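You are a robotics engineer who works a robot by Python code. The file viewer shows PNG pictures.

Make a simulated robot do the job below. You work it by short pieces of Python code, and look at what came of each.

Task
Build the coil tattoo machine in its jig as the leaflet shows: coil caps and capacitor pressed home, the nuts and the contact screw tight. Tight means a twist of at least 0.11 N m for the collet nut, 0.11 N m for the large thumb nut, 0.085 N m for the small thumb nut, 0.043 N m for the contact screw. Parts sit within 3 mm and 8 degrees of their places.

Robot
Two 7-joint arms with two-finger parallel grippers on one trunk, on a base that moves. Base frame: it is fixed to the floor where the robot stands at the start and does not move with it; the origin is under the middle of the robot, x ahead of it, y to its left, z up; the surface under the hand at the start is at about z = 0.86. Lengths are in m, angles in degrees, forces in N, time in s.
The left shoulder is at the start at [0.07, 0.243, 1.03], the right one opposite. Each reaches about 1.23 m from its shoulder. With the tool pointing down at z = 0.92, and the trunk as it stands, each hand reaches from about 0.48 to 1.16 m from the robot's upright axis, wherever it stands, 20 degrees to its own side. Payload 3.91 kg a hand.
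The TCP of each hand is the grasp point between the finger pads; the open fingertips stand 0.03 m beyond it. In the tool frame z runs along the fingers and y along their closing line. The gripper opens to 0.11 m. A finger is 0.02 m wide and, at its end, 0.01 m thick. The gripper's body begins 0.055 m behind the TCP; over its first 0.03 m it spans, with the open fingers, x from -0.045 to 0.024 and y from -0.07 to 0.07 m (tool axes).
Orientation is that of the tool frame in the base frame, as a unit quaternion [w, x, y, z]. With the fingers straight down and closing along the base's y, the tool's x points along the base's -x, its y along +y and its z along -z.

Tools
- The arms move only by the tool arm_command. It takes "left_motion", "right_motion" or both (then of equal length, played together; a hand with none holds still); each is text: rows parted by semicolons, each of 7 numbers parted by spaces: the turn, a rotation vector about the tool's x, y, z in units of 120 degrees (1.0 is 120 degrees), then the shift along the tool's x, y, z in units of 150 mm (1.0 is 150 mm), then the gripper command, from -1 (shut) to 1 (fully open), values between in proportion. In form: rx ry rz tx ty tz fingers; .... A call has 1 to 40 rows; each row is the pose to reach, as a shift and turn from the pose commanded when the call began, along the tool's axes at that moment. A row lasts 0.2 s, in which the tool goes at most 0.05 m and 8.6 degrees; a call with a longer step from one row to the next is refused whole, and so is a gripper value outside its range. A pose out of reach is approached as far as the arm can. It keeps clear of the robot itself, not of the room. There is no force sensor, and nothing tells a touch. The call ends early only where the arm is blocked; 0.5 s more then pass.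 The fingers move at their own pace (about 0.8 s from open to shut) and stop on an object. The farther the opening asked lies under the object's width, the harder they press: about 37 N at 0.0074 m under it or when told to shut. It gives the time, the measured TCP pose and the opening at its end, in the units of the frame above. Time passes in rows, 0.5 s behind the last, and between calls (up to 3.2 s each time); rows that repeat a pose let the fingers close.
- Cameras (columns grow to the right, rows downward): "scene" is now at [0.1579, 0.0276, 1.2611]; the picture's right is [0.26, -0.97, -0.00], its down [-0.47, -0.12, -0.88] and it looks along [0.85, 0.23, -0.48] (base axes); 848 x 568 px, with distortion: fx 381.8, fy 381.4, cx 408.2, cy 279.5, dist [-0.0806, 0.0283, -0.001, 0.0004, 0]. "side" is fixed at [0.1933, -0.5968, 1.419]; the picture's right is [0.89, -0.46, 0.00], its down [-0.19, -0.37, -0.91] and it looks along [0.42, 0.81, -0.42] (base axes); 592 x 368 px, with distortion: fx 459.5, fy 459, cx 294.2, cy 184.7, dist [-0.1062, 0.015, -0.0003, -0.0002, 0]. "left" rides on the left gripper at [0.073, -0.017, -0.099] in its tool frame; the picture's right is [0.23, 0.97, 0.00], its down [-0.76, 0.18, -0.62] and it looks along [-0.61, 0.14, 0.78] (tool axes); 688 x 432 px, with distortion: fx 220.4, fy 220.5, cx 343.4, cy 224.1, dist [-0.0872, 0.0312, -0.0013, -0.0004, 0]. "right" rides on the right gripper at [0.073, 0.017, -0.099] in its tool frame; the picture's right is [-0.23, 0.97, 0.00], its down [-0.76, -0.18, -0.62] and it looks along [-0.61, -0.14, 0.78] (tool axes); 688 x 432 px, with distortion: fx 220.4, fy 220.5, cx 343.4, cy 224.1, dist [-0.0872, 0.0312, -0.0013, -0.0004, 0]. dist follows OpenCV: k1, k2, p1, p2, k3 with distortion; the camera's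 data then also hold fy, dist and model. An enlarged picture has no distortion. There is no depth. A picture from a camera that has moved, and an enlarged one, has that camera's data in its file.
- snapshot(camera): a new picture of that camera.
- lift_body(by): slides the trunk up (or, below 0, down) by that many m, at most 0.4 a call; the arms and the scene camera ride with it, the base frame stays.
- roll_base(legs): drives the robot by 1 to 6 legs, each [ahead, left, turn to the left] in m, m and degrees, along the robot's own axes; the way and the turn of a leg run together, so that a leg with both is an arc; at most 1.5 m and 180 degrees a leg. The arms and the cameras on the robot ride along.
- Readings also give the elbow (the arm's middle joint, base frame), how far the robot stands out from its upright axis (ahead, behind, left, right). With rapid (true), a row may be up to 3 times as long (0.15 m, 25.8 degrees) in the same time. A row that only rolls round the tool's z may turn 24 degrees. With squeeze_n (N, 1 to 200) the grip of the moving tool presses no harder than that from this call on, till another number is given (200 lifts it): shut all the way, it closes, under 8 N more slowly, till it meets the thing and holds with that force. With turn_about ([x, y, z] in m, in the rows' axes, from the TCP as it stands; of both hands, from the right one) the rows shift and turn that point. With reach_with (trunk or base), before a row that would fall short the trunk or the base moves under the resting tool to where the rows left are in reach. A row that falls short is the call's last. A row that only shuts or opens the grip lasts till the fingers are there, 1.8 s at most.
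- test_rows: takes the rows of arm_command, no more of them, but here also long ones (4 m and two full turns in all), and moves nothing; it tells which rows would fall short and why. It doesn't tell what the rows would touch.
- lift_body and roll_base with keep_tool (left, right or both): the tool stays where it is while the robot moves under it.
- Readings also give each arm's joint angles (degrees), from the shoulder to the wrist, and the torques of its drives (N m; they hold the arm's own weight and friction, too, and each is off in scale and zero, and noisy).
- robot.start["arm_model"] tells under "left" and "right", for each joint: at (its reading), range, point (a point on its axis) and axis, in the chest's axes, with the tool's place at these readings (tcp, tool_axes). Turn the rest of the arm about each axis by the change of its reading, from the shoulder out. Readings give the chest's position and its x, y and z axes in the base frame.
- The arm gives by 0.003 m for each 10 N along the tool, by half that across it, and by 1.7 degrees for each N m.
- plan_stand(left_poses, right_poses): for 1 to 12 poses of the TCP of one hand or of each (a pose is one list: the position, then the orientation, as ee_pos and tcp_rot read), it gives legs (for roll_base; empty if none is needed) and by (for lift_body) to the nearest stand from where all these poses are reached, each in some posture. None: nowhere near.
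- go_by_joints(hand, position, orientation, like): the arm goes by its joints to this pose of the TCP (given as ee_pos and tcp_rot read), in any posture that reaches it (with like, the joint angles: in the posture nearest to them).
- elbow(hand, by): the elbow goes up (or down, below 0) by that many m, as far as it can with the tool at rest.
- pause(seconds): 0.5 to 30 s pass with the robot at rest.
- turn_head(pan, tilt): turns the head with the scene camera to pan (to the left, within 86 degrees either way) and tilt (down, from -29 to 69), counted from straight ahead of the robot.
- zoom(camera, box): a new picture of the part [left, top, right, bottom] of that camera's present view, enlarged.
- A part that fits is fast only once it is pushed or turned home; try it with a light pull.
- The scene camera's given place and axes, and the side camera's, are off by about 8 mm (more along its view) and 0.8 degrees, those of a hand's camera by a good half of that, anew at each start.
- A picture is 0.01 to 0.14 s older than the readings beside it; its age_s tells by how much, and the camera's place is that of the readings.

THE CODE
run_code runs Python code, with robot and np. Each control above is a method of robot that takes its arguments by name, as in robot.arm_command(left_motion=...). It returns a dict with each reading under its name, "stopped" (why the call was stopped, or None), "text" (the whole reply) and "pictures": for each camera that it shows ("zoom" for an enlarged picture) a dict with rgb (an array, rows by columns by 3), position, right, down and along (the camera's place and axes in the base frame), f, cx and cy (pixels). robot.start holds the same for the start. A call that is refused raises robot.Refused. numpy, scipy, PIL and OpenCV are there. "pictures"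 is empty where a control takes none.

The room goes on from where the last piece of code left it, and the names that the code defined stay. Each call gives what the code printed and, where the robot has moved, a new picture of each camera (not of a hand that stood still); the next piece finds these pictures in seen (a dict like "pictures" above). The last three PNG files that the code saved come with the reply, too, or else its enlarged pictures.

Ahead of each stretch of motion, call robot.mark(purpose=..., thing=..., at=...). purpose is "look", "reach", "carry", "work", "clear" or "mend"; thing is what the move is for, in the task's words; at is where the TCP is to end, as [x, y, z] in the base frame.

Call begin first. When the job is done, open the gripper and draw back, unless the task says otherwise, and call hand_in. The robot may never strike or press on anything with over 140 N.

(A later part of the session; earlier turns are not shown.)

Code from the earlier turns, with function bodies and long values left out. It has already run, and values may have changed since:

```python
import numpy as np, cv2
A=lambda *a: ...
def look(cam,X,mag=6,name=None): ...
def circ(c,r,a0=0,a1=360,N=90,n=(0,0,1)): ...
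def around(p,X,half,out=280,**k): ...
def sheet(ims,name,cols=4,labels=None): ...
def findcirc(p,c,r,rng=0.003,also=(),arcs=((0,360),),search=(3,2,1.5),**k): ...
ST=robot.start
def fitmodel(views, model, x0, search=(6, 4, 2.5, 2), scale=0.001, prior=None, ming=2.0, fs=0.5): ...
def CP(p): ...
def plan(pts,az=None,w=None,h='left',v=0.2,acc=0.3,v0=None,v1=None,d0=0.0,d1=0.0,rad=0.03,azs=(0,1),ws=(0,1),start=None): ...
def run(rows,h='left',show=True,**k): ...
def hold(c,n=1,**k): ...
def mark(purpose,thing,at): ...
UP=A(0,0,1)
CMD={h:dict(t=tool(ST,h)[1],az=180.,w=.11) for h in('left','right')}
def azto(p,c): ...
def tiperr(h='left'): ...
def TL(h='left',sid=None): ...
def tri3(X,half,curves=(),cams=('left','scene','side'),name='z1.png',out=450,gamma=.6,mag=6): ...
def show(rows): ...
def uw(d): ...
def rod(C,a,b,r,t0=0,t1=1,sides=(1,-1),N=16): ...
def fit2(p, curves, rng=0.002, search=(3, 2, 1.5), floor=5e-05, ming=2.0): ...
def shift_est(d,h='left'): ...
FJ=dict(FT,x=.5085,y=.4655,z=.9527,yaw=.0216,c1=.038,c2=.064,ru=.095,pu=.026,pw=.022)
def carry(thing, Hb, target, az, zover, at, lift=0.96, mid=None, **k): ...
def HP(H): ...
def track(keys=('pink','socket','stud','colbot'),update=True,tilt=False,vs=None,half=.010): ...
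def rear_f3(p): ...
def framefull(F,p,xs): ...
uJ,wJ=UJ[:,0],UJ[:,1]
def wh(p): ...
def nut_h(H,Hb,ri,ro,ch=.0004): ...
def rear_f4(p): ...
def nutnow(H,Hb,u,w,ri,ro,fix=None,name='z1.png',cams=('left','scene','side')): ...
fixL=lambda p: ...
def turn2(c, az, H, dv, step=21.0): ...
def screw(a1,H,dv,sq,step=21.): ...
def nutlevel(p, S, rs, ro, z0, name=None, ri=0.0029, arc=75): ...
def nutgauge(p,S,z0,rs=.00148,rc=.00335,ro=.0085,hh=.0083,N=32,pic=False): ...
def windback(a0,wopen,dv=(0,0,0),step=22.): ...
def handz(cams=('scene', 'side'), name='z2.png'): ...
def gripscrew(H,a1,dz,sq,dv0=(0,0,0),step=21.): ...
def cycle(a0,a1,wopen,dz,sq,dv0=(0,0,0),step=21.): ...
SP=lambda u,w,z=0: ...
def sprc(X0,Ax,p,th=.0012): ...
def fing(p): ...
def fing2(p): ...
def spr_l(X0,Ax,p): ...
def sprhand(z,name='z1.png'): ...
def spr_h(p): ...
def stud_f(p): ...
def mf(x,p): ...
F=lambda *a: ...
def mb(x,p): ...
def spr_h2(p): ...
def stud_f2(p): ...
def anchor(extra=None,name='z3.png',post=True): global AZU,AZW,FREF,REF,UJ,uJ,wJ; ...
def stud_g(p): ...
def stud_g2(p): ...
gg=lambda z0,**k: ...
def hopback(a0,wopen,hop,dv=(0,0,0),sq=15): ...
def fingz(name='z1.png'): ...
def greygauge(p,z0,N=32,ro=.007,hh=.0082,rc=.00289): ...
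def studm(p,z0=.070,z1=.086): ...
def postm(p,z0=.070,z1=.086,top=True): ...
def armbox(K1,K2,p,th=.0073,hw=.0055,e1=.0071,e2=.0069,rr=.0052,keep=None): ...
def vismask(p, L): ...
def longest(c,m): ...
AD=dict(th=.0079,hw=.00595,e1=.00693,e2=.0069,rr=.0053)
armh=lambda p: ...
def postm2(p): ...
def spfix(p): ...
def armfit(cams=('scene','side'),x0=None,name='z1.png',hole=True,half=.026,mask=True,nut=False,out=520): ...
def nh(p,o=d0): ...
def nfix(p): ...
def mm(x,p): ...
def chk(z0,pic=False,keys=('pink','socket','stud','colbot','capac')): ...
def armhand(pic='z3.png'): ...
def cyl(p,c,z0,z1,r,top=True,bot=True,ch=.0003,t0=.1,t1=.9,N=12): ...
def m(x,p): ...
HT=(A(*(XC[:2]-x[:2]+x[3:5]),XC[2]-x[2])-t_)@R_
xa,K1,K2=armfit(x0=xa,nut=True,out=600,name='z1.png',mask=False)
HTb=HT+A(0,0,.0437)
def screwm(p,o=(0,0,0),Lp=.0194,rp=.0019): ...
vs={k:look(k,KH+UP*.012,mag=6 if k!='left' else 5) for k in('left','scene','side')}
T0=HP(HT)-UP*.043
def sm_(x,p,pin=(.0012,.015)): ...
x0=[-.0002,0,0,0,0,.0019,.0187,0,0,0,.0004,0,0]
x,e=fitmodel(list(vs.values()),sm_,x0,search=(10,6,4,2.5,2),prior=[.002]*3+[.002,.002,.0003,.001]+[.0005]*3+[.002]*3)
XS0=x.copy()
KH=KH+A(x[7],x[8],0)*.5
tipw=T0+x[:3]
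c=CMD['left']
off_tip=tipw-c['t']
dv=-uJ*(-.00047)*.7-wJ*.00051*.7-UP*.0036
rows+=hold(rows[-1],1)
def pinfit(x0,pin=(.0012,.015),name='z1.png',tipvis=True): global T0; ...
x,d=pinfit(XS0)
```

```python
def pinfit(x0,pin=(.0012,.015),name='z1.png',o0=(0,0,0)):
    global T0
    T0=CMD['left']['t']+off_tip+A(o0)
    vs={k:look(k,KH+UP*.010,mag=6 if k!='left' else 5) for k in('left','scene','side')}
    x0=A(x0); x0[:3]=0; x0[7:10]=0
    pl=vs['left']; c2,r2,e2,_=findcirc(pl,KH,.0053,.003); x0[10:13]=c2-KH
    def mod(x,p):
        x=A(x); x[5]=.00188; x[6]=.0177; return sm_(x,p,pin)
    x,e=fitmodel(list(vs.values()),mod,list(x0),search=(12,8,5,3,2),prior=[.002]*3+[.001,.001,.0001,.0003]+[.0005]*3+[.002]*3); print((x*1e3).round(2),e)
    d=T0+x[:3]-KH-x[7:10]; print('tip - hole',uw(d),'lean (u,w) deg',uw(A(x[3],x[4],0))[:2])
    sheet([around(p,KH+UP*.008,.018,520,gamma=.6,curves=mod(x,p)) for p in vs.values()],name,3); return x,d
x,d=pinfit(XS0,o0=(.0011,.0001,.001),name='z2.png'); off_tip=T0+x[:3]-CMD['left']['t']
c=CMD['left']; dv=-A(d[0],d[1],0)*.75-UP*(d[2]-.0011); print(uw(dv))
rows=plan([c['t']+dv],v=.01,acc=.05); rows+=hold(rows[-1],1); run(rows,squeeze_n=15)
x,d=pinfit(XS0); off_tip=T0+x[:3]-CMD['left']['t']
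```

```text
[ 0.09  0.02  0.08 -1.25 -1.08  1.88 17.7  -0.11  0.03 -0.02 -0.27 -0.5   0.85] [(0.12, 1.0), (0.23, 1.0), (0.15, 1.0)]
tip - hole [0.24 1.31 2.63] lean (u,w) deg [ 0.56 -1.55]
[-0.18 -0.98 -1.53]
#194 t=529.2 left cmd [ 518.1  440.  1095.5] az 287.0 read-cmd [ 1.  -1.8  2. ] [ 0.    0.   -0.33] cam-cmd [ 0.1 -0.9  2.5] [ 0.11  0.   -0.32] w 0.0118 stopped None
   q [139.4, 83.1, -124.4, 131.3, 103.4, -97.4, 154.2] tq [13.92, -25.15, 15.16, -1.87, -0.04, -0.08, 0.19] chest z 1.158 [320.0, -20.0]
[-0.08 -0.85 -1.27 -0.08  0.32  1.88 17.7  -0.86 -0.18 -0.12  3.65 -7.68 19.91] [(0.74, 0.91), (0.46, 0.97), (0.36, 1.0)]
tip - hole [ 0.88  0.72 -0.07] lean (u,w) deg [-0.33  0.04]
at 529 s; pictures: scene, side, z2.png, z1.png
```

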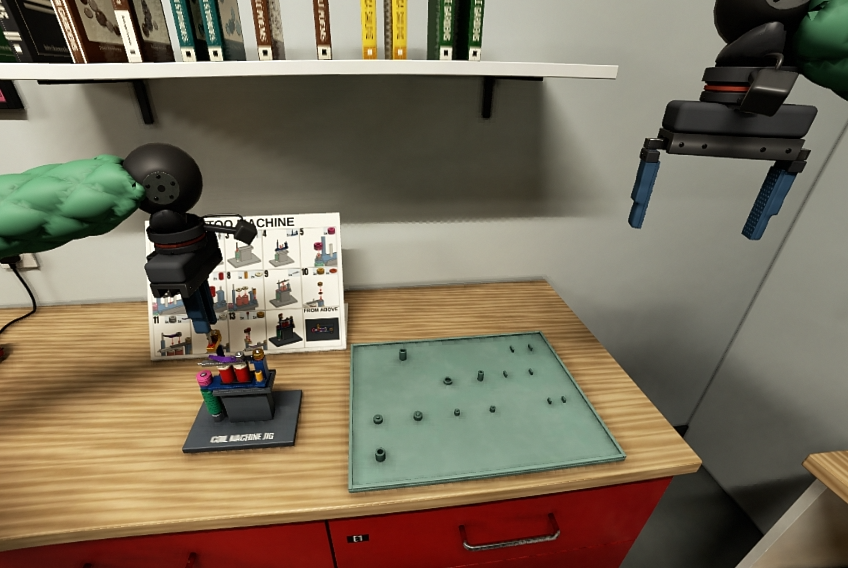

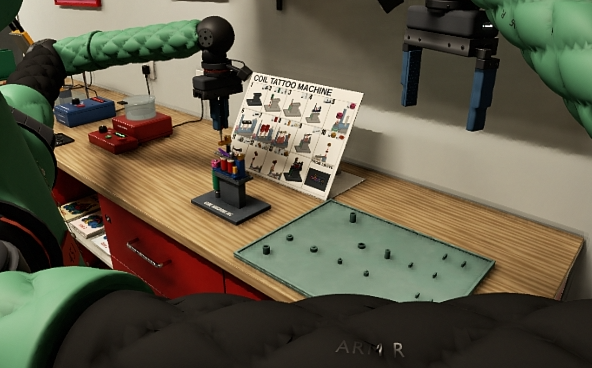

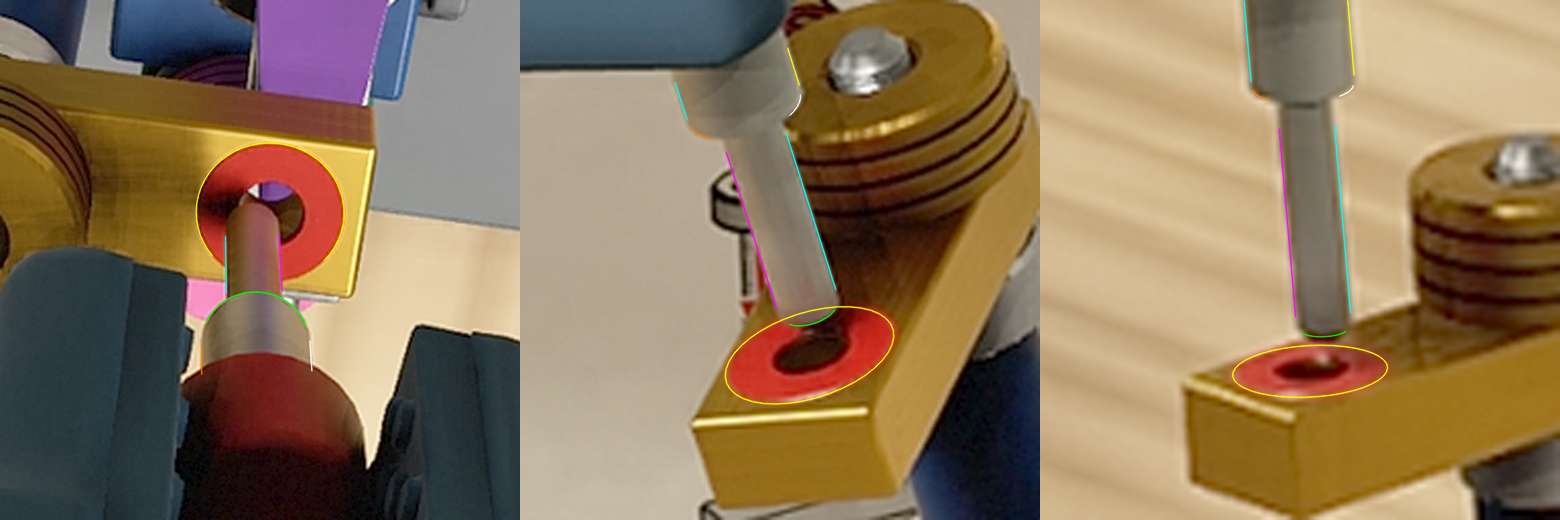

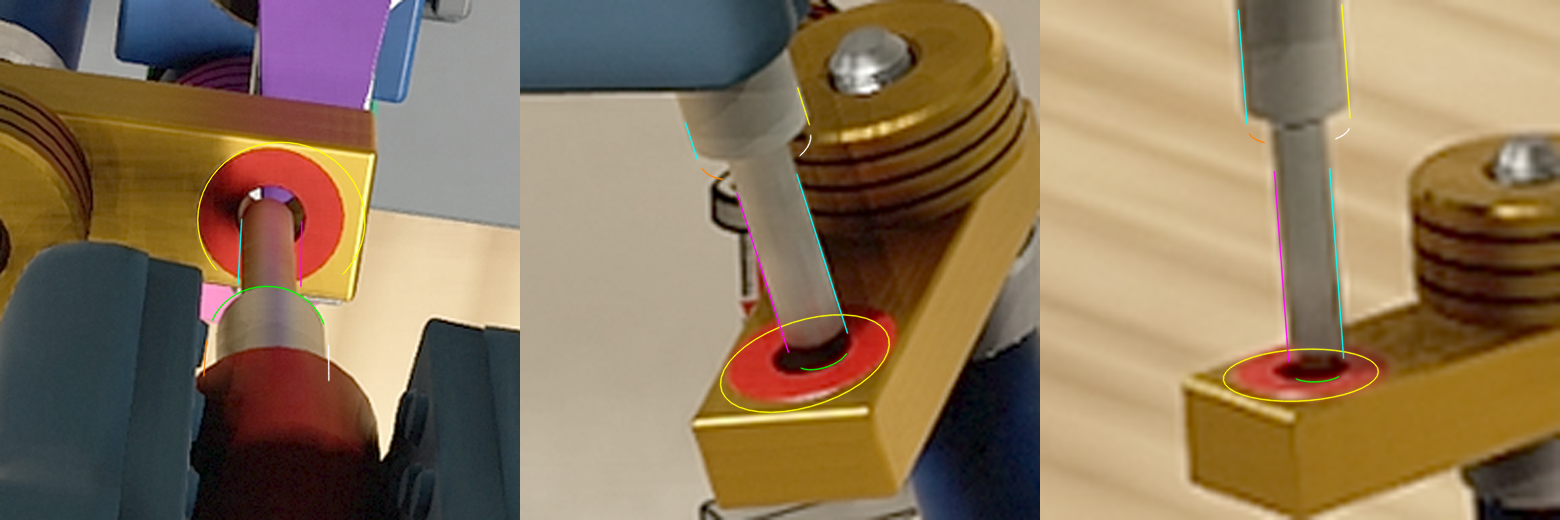

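```python
off_tip=off_tip-x[:3]
def pinfit(x0,pin=(.0012,.015),name='z1.png',o0=(0,0,0),tip=True):
    global T0
    T0=CMD['left']['t']+off_tip+A(o0)
    vs={k:look(k,KH+UP*.010,mag=6 if k!='left' else 5) for k in('left','scene','side')}
    x0=A(x0); x0[:3]=0; x0[7:10]=0
    pl=vs['left']; az=azto(pl,KH); f=fit2(pl,[circ(KH,.0053,az-130,az+130,N=40)],.002); B=np.asarray(f['B']); B=B if B.shape==(3,2) else B.T; oL=B@f['x']; x0[10:13]=0
    def mod(x,p):
        x=A(x); x[5]=.00188; x[6]=.0177; x[10:13]+=oL; L=sm_(x,p,pin)
        if p['cam']=='left' and pin[0]>.003: L=[L[0]]+L[3:]
        if p['cam']!='left':
            K=KH+x[7:10]; a=azto(p,K); L[0]=circ(K,.0053,a-125,a+125,N=40)
            if not tip: L.pop(3)
        return L
    x,e=fitmodel(list(vs.values()),mod,list(x0),search=(8,5,3,2),prior=[.001]*3+[.0005,.0005,.0001,.0003]+[.0004]*3+[.0004]*3); print((x*1e3).round(2),e)
    d=T0+x[:3]-KH-x[7:10]; print('tip - hole',uw(d),'lean (u,w) deg',uw(A(x[3],x[4],0))[:2])
    sheet([around(p,KH+UP*.008,.018,520,gamma=.6,curves=mod(x,p)) for p in vs.values()],name,3); return x,d
x,d=pinfit(XS0,tip=False,name='z2.png'); off_tip=T0+x[:3]-CMD['left']['t']
assert np.hypot(d[0],d[1])<.0005
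c=CMD['left']; dv=-A(d[0],d[1],0)*.4-UP*(d[2]+.0177-.0028); print(uw(dv))
rows=plan([c['t']+dv*A(1,1,.02),c['t']+dv],v=.02,acc=.06,v0=.006,d0=.003,v1=.008,d1=.002,rad=.0001); rows+=hold(rows[-1],1); show(rows); run(rows,squeeze_n=15)
ps=tri3(KH+UP*.004,.026,name='z1.png',out=520)
```

```text
[ 0.16 -0.54  0.44 -1.22 -1.19  1.88 17.7  -0.21  0.05 -0.14  0.24 -0.1   0.29] [(0.13, 1.0), (0.21, 1.0), (0.12, 1.0)]
tip - hole [0.67 0.37 1.66] lean (u,w) deg [ 0.67 -1.57]
Traceback (most recent call last):
  File "code244", line 19, in <module>
    assert np.hypot(d[0],d[1])<.0005
           ^^^^^^^^^^^^^^^^^^^^^^^^^
AssertionError
at 529 s; pictures: z2.png
```

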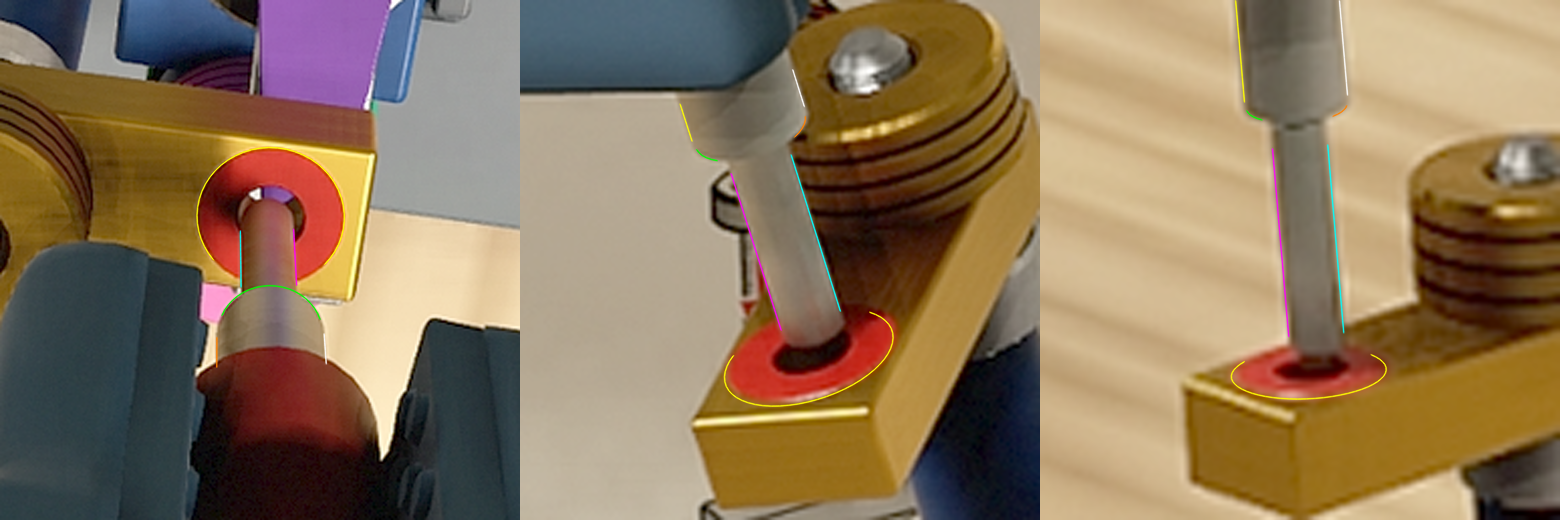

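```python
c=CMD['left']; dv=-uJ*.00042-wJ*.0003-UP*.0036
rows=plan([c['t']+dv*A(1,1,.15),c['t']+dv],v=.006,acc=.04,rad=.0002); rows+=hold(rows[-1],1); run(rows,squeeze_n=15)
x,d=pinfit(XS0,tip=False,pin=(.006,.015),name='z2.png')
```

```text
#195 t=530.5 left cmd [ 517.7  440.3 1091.9] az 287.0 read-cmd [-1.6 -0.6  2.3] [-0.04 -0.25 -0.17] cam-cmd [-1.5 -0.8  1.5] [ 0.03 -0.19 -0.18] w 0.0118 stopped None
   q [139.2, 83.6, -124.4, 131.6, 102.9, -97.2, 154.1] tq [13.74, -24.91, 14.75, -0.86, 0.06, -0.41, 0.16] chest z 1.158 [320.0, -20.0]
[-0.9   0.48 -0.43 -1.42 -0.74  1.88 17.7  -0.59  0.34 -0.36  0.76 -0.68  1.27] [(0.12, 1.0), (0.27, 0.99), (0.14, 1.0)]
tip - hole [-0.12 -0.34 -2.15] lean (u,w) deg [ 0.18 -1.59]
at 531 s; pictures: scene, left, side, z2.png
```

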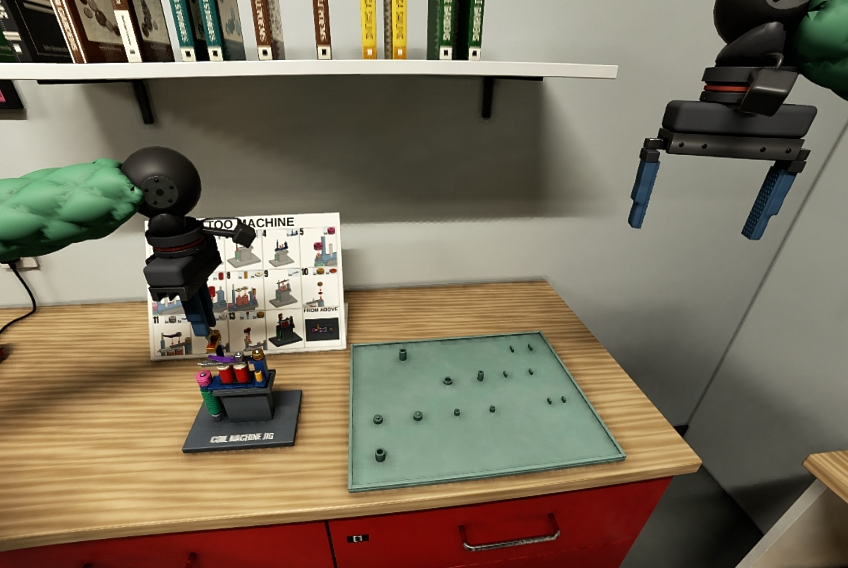

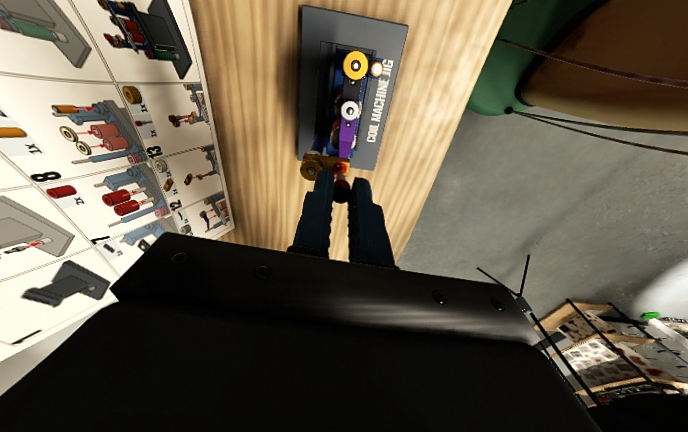

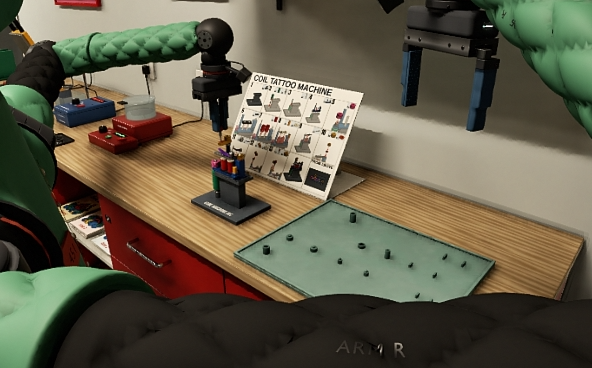

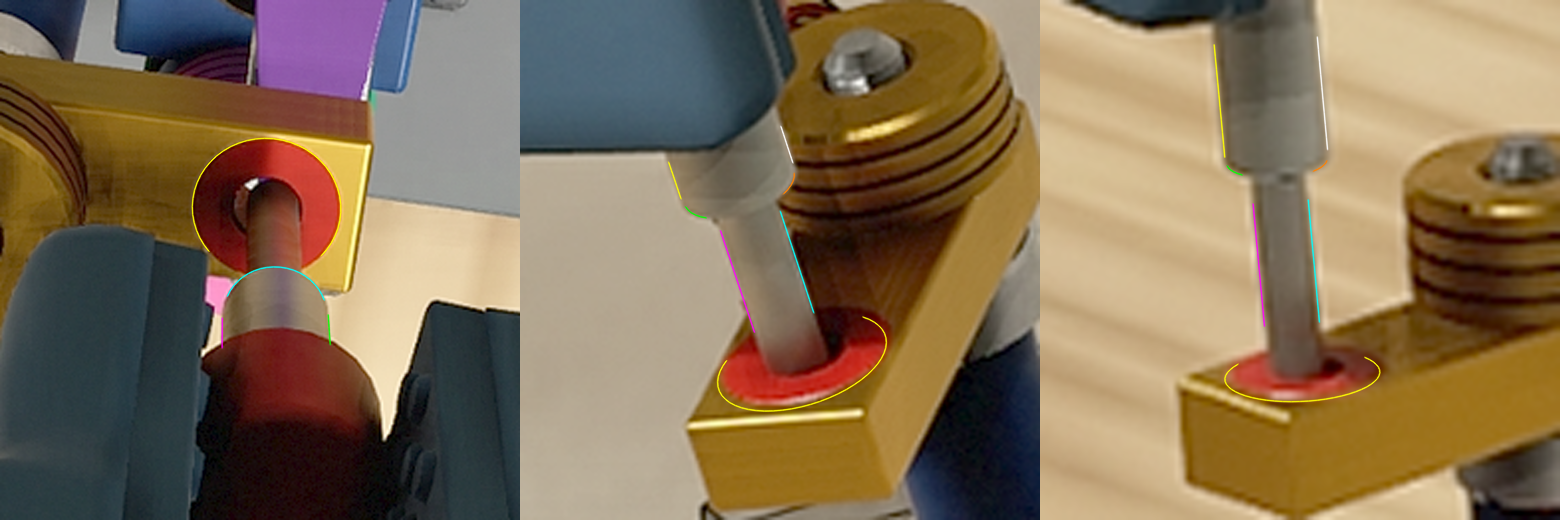

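```python
c=CMD['left']; dv=uJ*.0005+wJ*.0005-UP*.0131
rows=plan([c['t']+dv*A(1,1,.2),c['t']+dv],v=.02,acc=.06,v1=.008,d1=.002,rad=.001); rows+=hold(rows[-1],1); run(rows,squeeze_n=15)
x=track(('pink','socket','stud','colbot','capac'),update=False,tilt=True)
ps=tri3(KH+UP*.000,.026,name='z1.png',out=520)
```

```text
#196 t=532.1 left cmd [ 518.4  440.  1078.8] az 287.0 read-cmd [-1.6  0.8  1.6] [ 0.09 -0.07 -0.17] cam-cmd [-0.9  0.2  1.8] [ 0.17 -0.06 -0.2 ] w 0.0117 stopped None
   q [137.9, 83.8, -124.7, 132.0, 101.7, -96.3, 154.1] tq [12.83, -24.66, 14.48, -0.33, 0.28, -0.07, 0.21] chest z 1.1581 [320.0, -20.0]
frame moved (u,w,z) [-0.13 -0.25 -0.24] turn (yaw,pitch,roll) [-0.08 -0.29  0.05] n 6 rms 0.05
at 532 s; pictures: scene, left, side, z1.png
```

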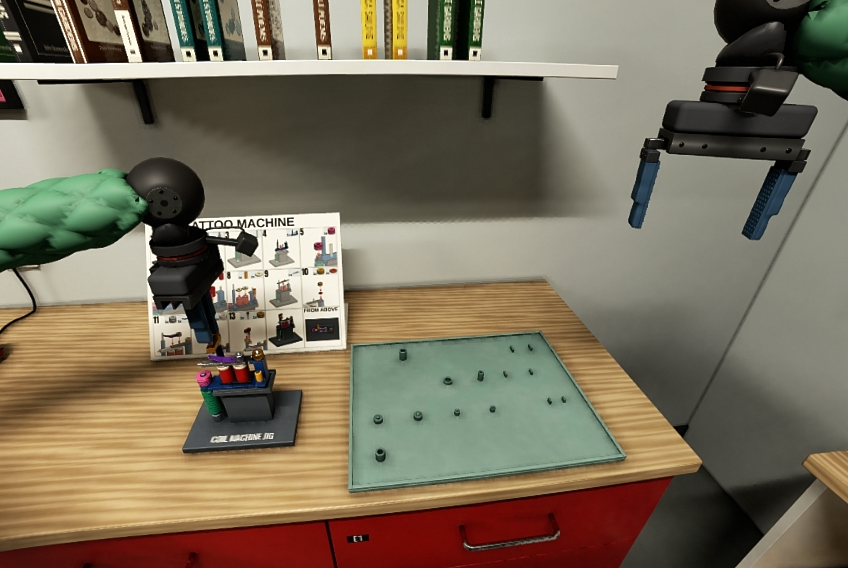

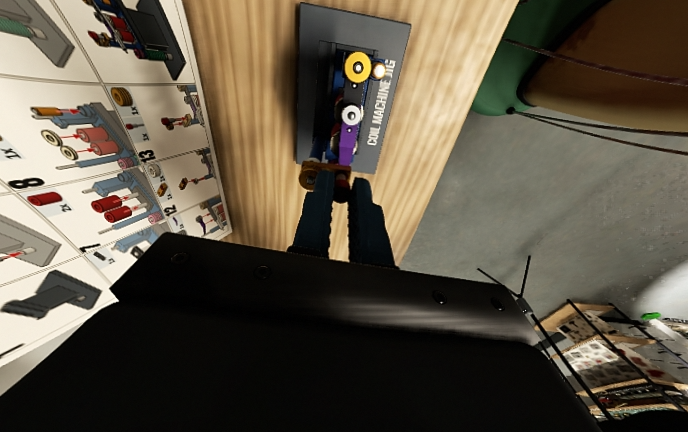

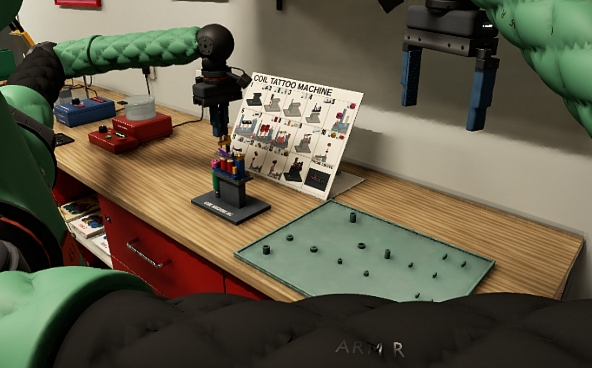

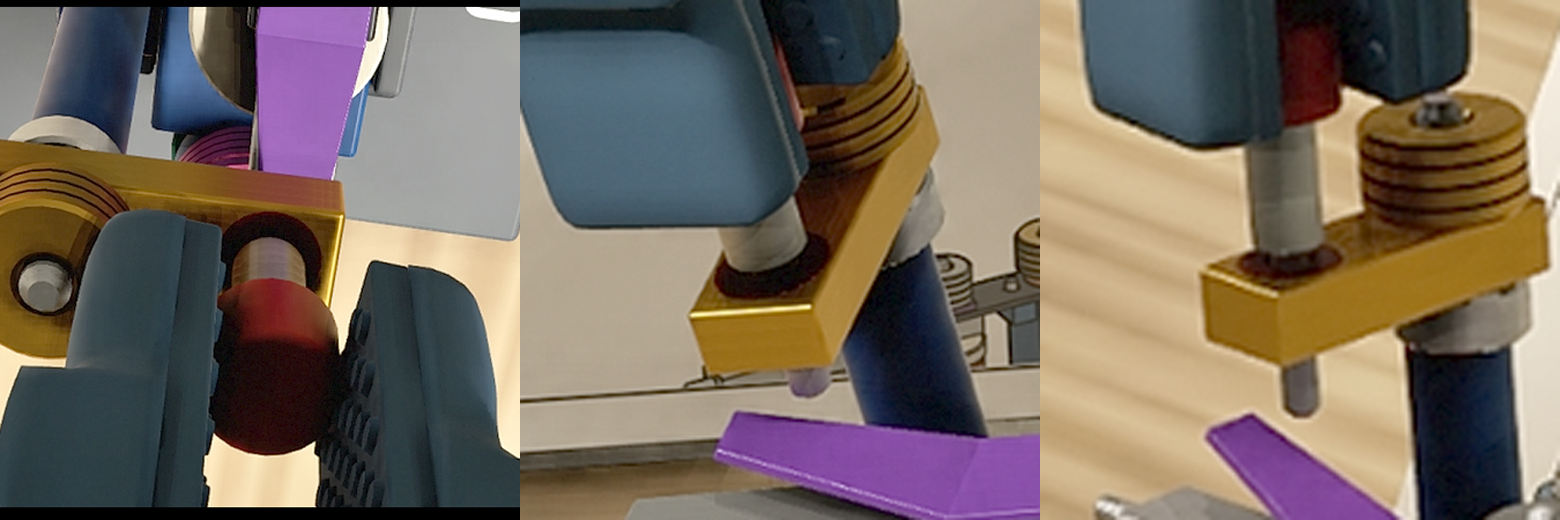

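```python
GX=None
def scrgauge(h0,name='z1.png'):
    global GX
    vs={k:look(k,KH-UP*.002,mag=6) for k in('scene','side')}
    def geo(x):
        a=np.radians(FJ['yaw']*1e3+180+x[3]*1e3); K2=KH+A(x[:3]); K1=K2-.022*A(np.cos(a),np.sin(a),0); S=K2+A(x[5],x[6],x[4]); ax=A(x[7]*17.45,x[8]*17.45,1); return K1,K2,S,ax
    x0=A([0,0,0,.0013,h0,0,0,0,0]) if GX is None else GX.copy(); x0[4]=h0
    def full(x,p):
        K1,K2,S,ax=geo(x); L=armbox(K1,K2,p,keep=1,**AD); tip=S-ax*.0177; az=azto(p,S)
        L=[L[3][14:],L[4][14:],L[6],L[5],L[7],L[8]]
        L=[L[0] if (CP(p)-K2)@np.cross(UP,K2-K1)>0 else L[1],L[3],L[4],L[5]]
        L+=rod(CP(p),tip+ax*.001,tip+ax*(.0035 if p['cam']=='scene' else .0055),.00188,N=8)+[circ(tip+ax*.0002,.0017,az-60,az+60,12)]
        L+=rod(CP(p),S+ax*.001,S+ax*(.0045 if p['cam']=='scene' else .009),.0035,N=10)+[circ(S+ax*.0002,.0034,az-70,az+70,16)]
        return L
    MK={c:vismask(p,full(x0,p)) for c,p in vs.items()}
    m=lambda x,p: sum([longest(c,k) for c,k in zip(full(x,p),MK[p['cam']])],[])
    x,e=fitmodel(list(vs.values()),m,list(x0),search=(8,5,3,2),prior=[.001,.001,.0005,.002,.001,.0003,.0003,.0015,.0015]); GX=x.copy(); K1,K2,S,ax=geo(x)
    print('collar above arm %.2f'%(x[4]*1e3),'hole moved',uw(x[:3]),'arm yaw %.2f'%(x[3]*1e3),'off',uw(A(x[5],x[6],0))[:2],'lean',uw(A(x[7],x[8],0))[:2],e)
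    sheet([around(p,KH-UP*.002,.02,650,gamma=.6,curves=m(x,p)) for p in vs.values()],name,2); return x[4]
def headinhand(hc,name=None):
    R_,t_=TL(); T=KH+A(*GX[:2],0)+UP*(hc+.0246); p=look('left',T,5); az=azto(p,T)
    L=[circ(T-UP*.0003,.00625,az+130,az+230,30),circ(T-UP*.0101,.00625,az-50,az+50,30)]
    f=fit2(p,L,.003); B=np.asarray(f['B']); B=B if B.shape==(3,2) else B.T; X=T+B@f['x']; C=CP(p); X=C+(X-C)*(T[2]-C[2])/(X[2]-C[2]); H=(X-t_)@R_
    print('head in hand',(H*1e3).round(2),'rms %.2f inl %.2f'%(f['rms'],f['inl']))
    if name: sheet([around(p,T-UP*.005,.016,500,gamma=.5,curves=list(f['cv']))],name,1)
    return H
hc=scrgauge(.0024); Hh=headinhand(hc,'z2.png'); print(tiperr()*1e3)
```

```text
collar above arm 1.95 hole moved [-0.42 -1.01  0.04] arm yaw 1.69 off [ 0.05 -0.09] lean [-0.06 -0.6 ] [(0.31, 1.0), (0.2, 1.0)]
head in hand [-0.47 -0.2  20.84] rms 0.29 inl 0.81
[-1.2 -0.3  1.5]
at 532 s; pictures: z1.png, z2.png
```

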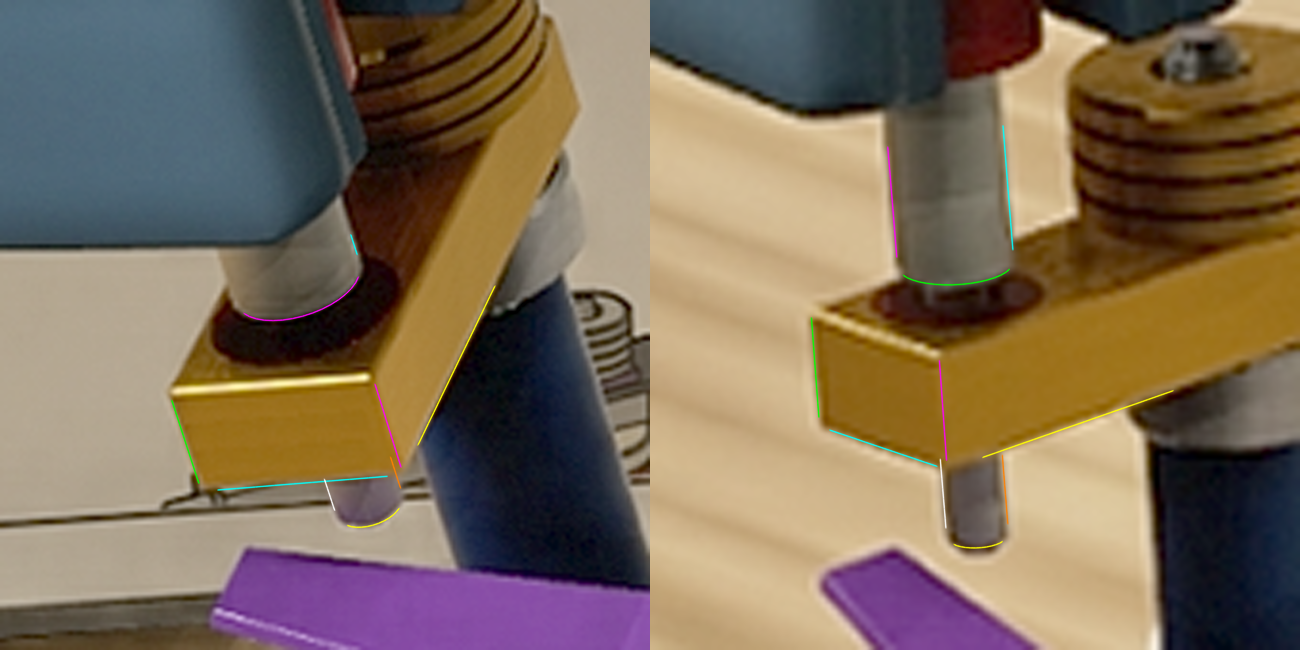

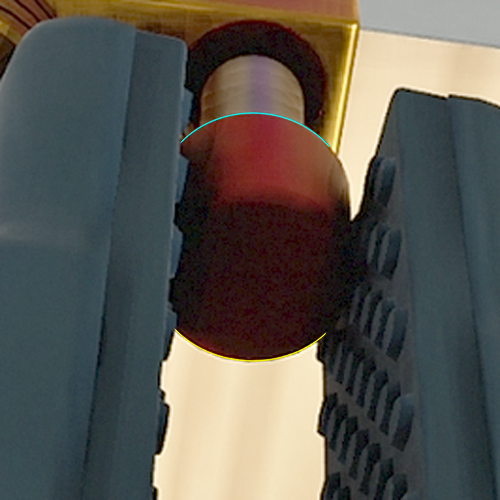

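```python
mark('work','contact screw',KH+UP*(.0246+.021))
screw(-25,A(-.0005,-.00015,0),wJ*.0006+uJ*.0002-UP*.0004,15); print(ST['left_elbow'])
hc=scrgauge(.0014); Hh=headinhand(hc,'z2.png')
```

```text
#197 t=536.0 left cmd [ 519.4  440.2 1078.4] az -25.0 read-cmd [-1.4 -0.3  0.7] [0.27 0.17 0.04] cam-cmd [-0.2 -1.2  1.4] [0.26 0.2  0.03] w 0.0117 stopped None
   q [132.6, 83.7, -118.9, 131.6, 101.8, -97.2, -157.4] tq [14.67, -23.19, 15.94, -1.73, -0.05, 0.06, 0.3] chest z 1.1558 [10.0, -330.0]
[0.1488, 0.7767, 1.2044]
collar above arm 1.41 hole moved [ 0.76 -0.56 -0.21] arm yaw 2.11 off [ 0.05 -0.08] lean [-0.4   0.35] [(0.27, 1.0), (0.14, 1.0)]
head in hand [-0.51 -0.16 20.98] rms 0.22 inl 0.87
at 536 s; pictures: scene, left, side, z1.png, z2.png
```

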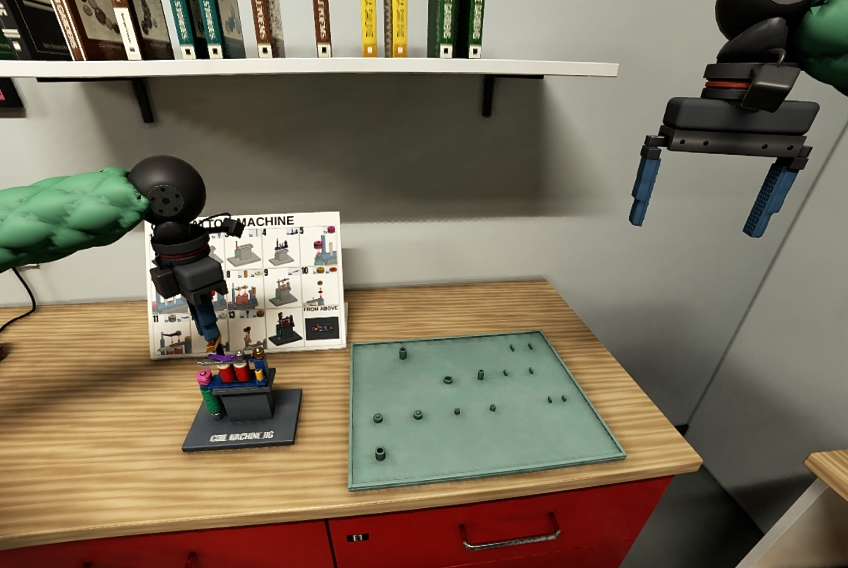

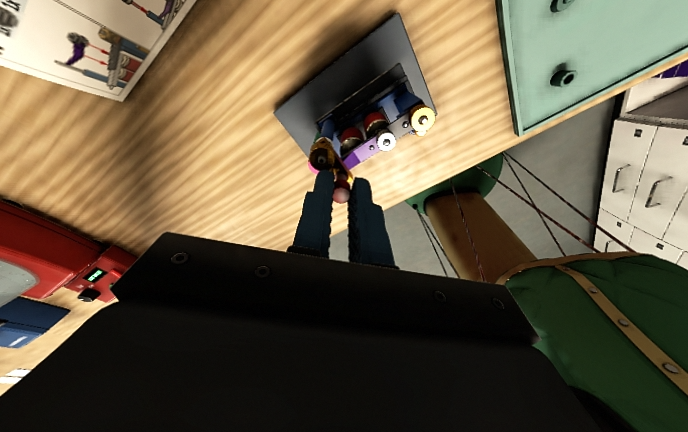

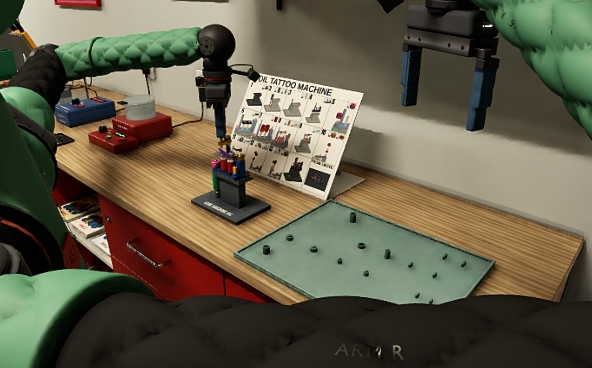

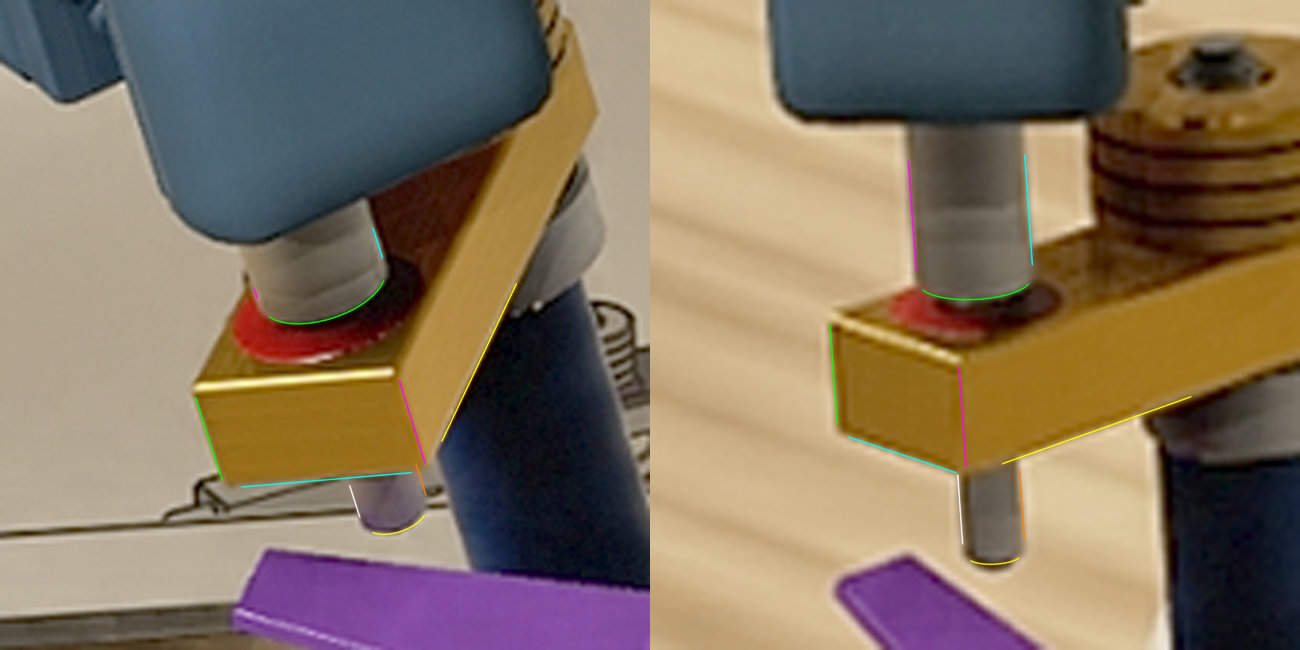

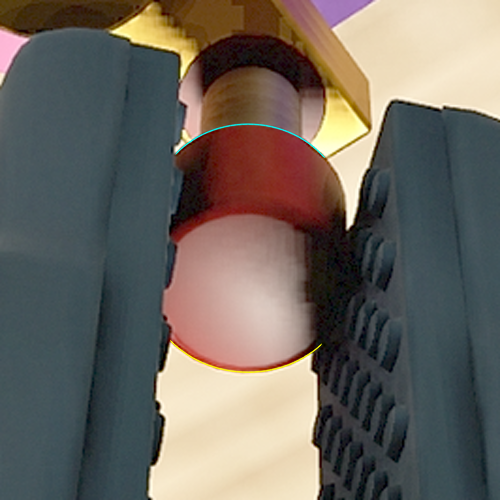

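```python
windback(287,.021,UP*.0001)
hc=scrgauge(.0014); Hh=headinhand(hc,'z2.png')
assert np.hypot(Hh[0],Hh[1])<.002
Hc=A(Hh[0]+.0003,Hh[1]+.00015,0)*.7; print('centre by',Hc*1e3)
gripscrew(Hc,-25,-.0006,15); print(ST['left_elbow'])
hc=scrgauge(.0008); Hh=headinhand(hc,'z3.png')
```

```text
#198 t=540.3 left cmd [ 519.4  440.2 1078.5] az 287.0 read-cmd [-1.3  0.2  1.8] [-0.07 -0.09  0.25] cam-cmd [-0.9 -0.1  2.2] [-0.09  0.1   0.11] w 0.0209 stopped None
   q [137.8, 83.7, -124.7, 131.7, 101.9, -96.1, 154.3] tq [13.71, -24.96, 15.44, -1.55, -0.1, 0.05, 0.15] chest z 1.16 [320.0, -20.0]
collar above arm 1.43 hole moved [ 0.81 -0.63 -0.21] arm yaw 1.97 off [ 0.13 -0.12] lean [-0.65  0.66] [(0.2, 1.0), (0.1, 1.0)]
head in hand [ 0.44  0.02 21.06] rms 0.23 inl 0.89
centre by [0.5191 0.1155 0.    ]
#199 t=545.0 left cmd [ 519.4  439.6 1077.9] az -25.0 read-cmd [-2.2 -1.   2.2] [ 0.39  0.15 -0.07] cam-cmd [-1.6  0.2  1.6] [ 0.52  0.13 -0.15] w 0.0116 stopped None
   q [133.2, 83.7, -119.7, 131.9, 101.6, -97.2, -157.5] tq [13.29, -23.05, 14.75, -0.19, 0.3, 0.44, 0.26] chest z 1.158 [10.0, -330.0]
[0.1488, 0.7746, 1.2031]
collar above arm 0.73 hole moved [ 1.11 -0.94 -0.11] arm yaw 2.50 off [ 0.   -0.03] lean [-0.22  0.18] [(0.23, 1.0), (0.14, 1.0)]
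head in hand [ 0.8  -0.18 21.16] rms 0.41 inl 0.73
at 545 s; pictures: scene, side, z2.png, z1.png, z3.png
```

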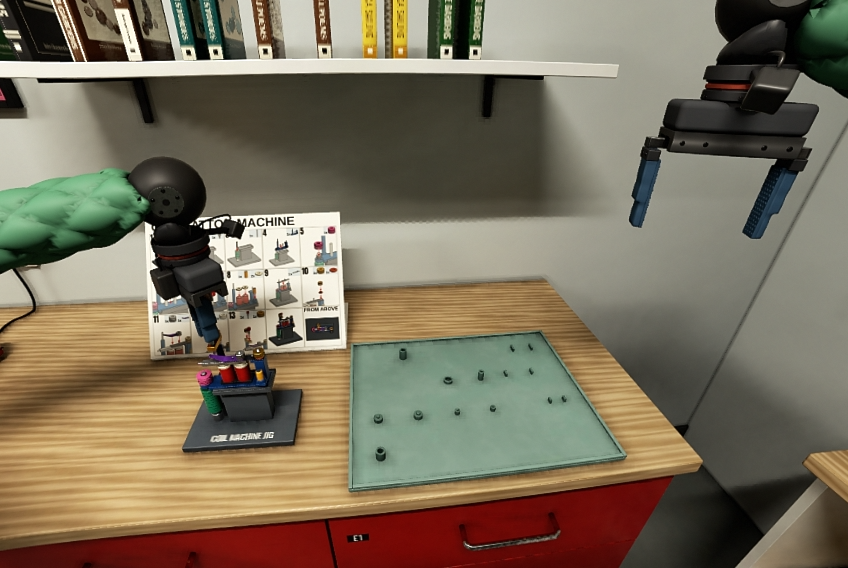

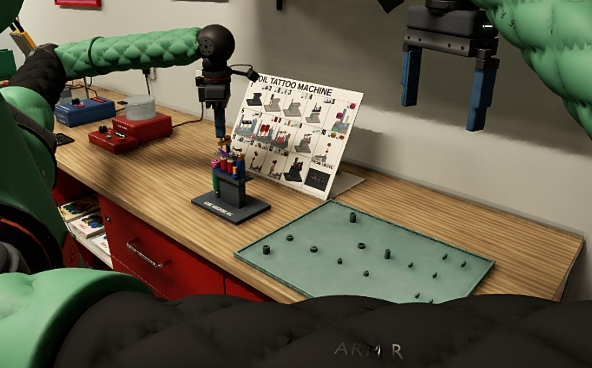

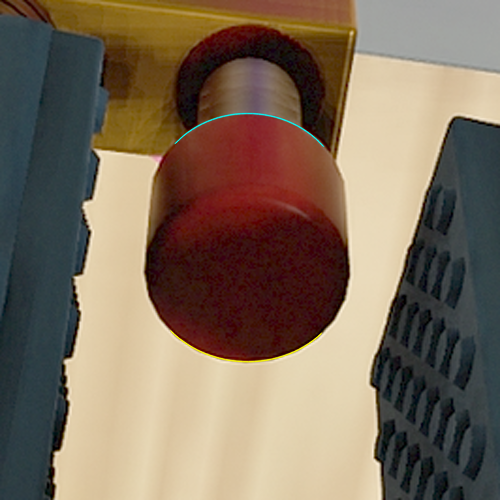

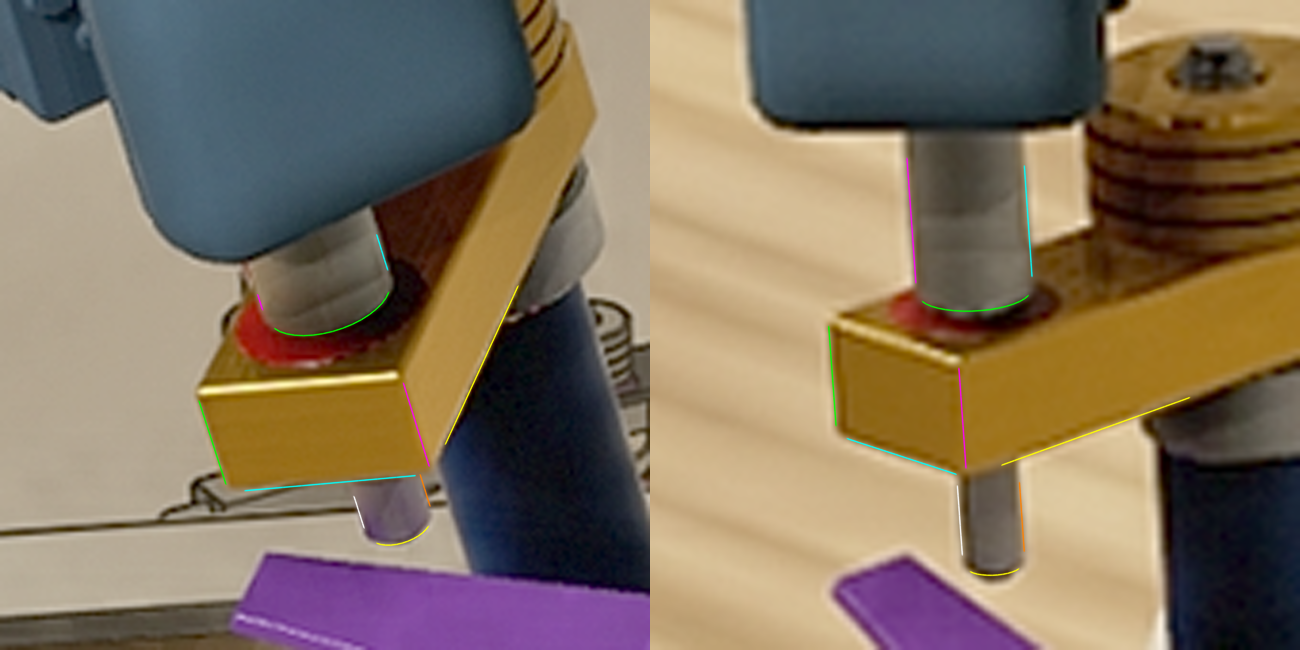

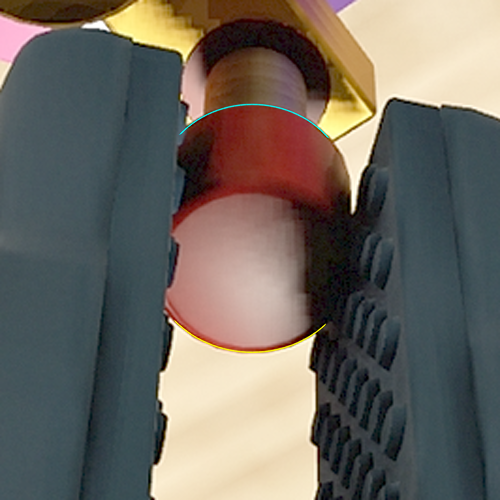

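```python
windback(287,.021,A(.0005,0,.0001))
hc=scrgauge(.0007); Hh=headinhand(hc,'z2.png')
assert np.hypot(Hh[0],Hh[1])<.002
Hc=A(Hh[0]+.0001,Hh[1]+.00015,0)*.6; print('centre by',Hc*1e3)
gripscrew(Hc,-25,-.0006,15); print(ST['left_elbow'])
hc=scrgauge(.0002); Hh=headinhand(hc,'z3.png')
```

```text
#200 t=549.3 left cmd [ 519.9  439.6 1078. ] az 287.0 read-cmd [-2.2 -1.8  2.4] [0.14 0.18 0.15] cam-cmd [-1.9 -2.7  2.8] [0.31 0.3  0.19] w 0.0208 stopped None
   q [136.7, 83.4, -123.7, 131.8, 101.9, -96.3, 154.8] tq [13.98, -23.97, 14.99, -1.1, -0.15, -0.1, 0.15] chest z 1.1583 [320.0, -20.0]
collar above arm 0.83 hole moved [ 1.16 -0.73 -0.1 ] arm yaw 2.55 off [ 0.12 -0.14] lean [-0.01  0.08] [(0.27, 0.98), (0.15, 1.0)]
head in hand [-1.2  -0.74 21.15] rms 0.23 inl 0.90
centre by [-0.6602 -0.3533  0.    ]
#201 t=554.3 left cmd [ 520.1  440.4 1077.4] az -25.0 read-cmd [-1.3 -1.5  2.1] [0.05 0.22 0.04] cam-cmd [-1.7 -1.4  1.2] [0.12 0.21 0.05] w 0.0115 stopped None
   q [133.5, 83.7, -120.3, 131.7, 101.6, -96.7, -157.6] tq [14.6, -23.52, 15.84, -1.12, -0.11, 0.07, 0.17] chest z 1.1579 [10.0, -330.0]
[0.1485, 0.7798, 1.2092]
collar above arm 0.05 hole moved [ 1.05 -0.66 -0.23] arm yaw 2.73 off [ 0.08 -0.13] lean [ 0.14 -0.02] [(0.26, 1.0), (0.14, 1.0)]
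head in hand [-0.82 -0.11 21.33] rms 0.40 inl 0.71
at 554 s; pictures: scene, side, z2.png, z1.png, z3.png
```

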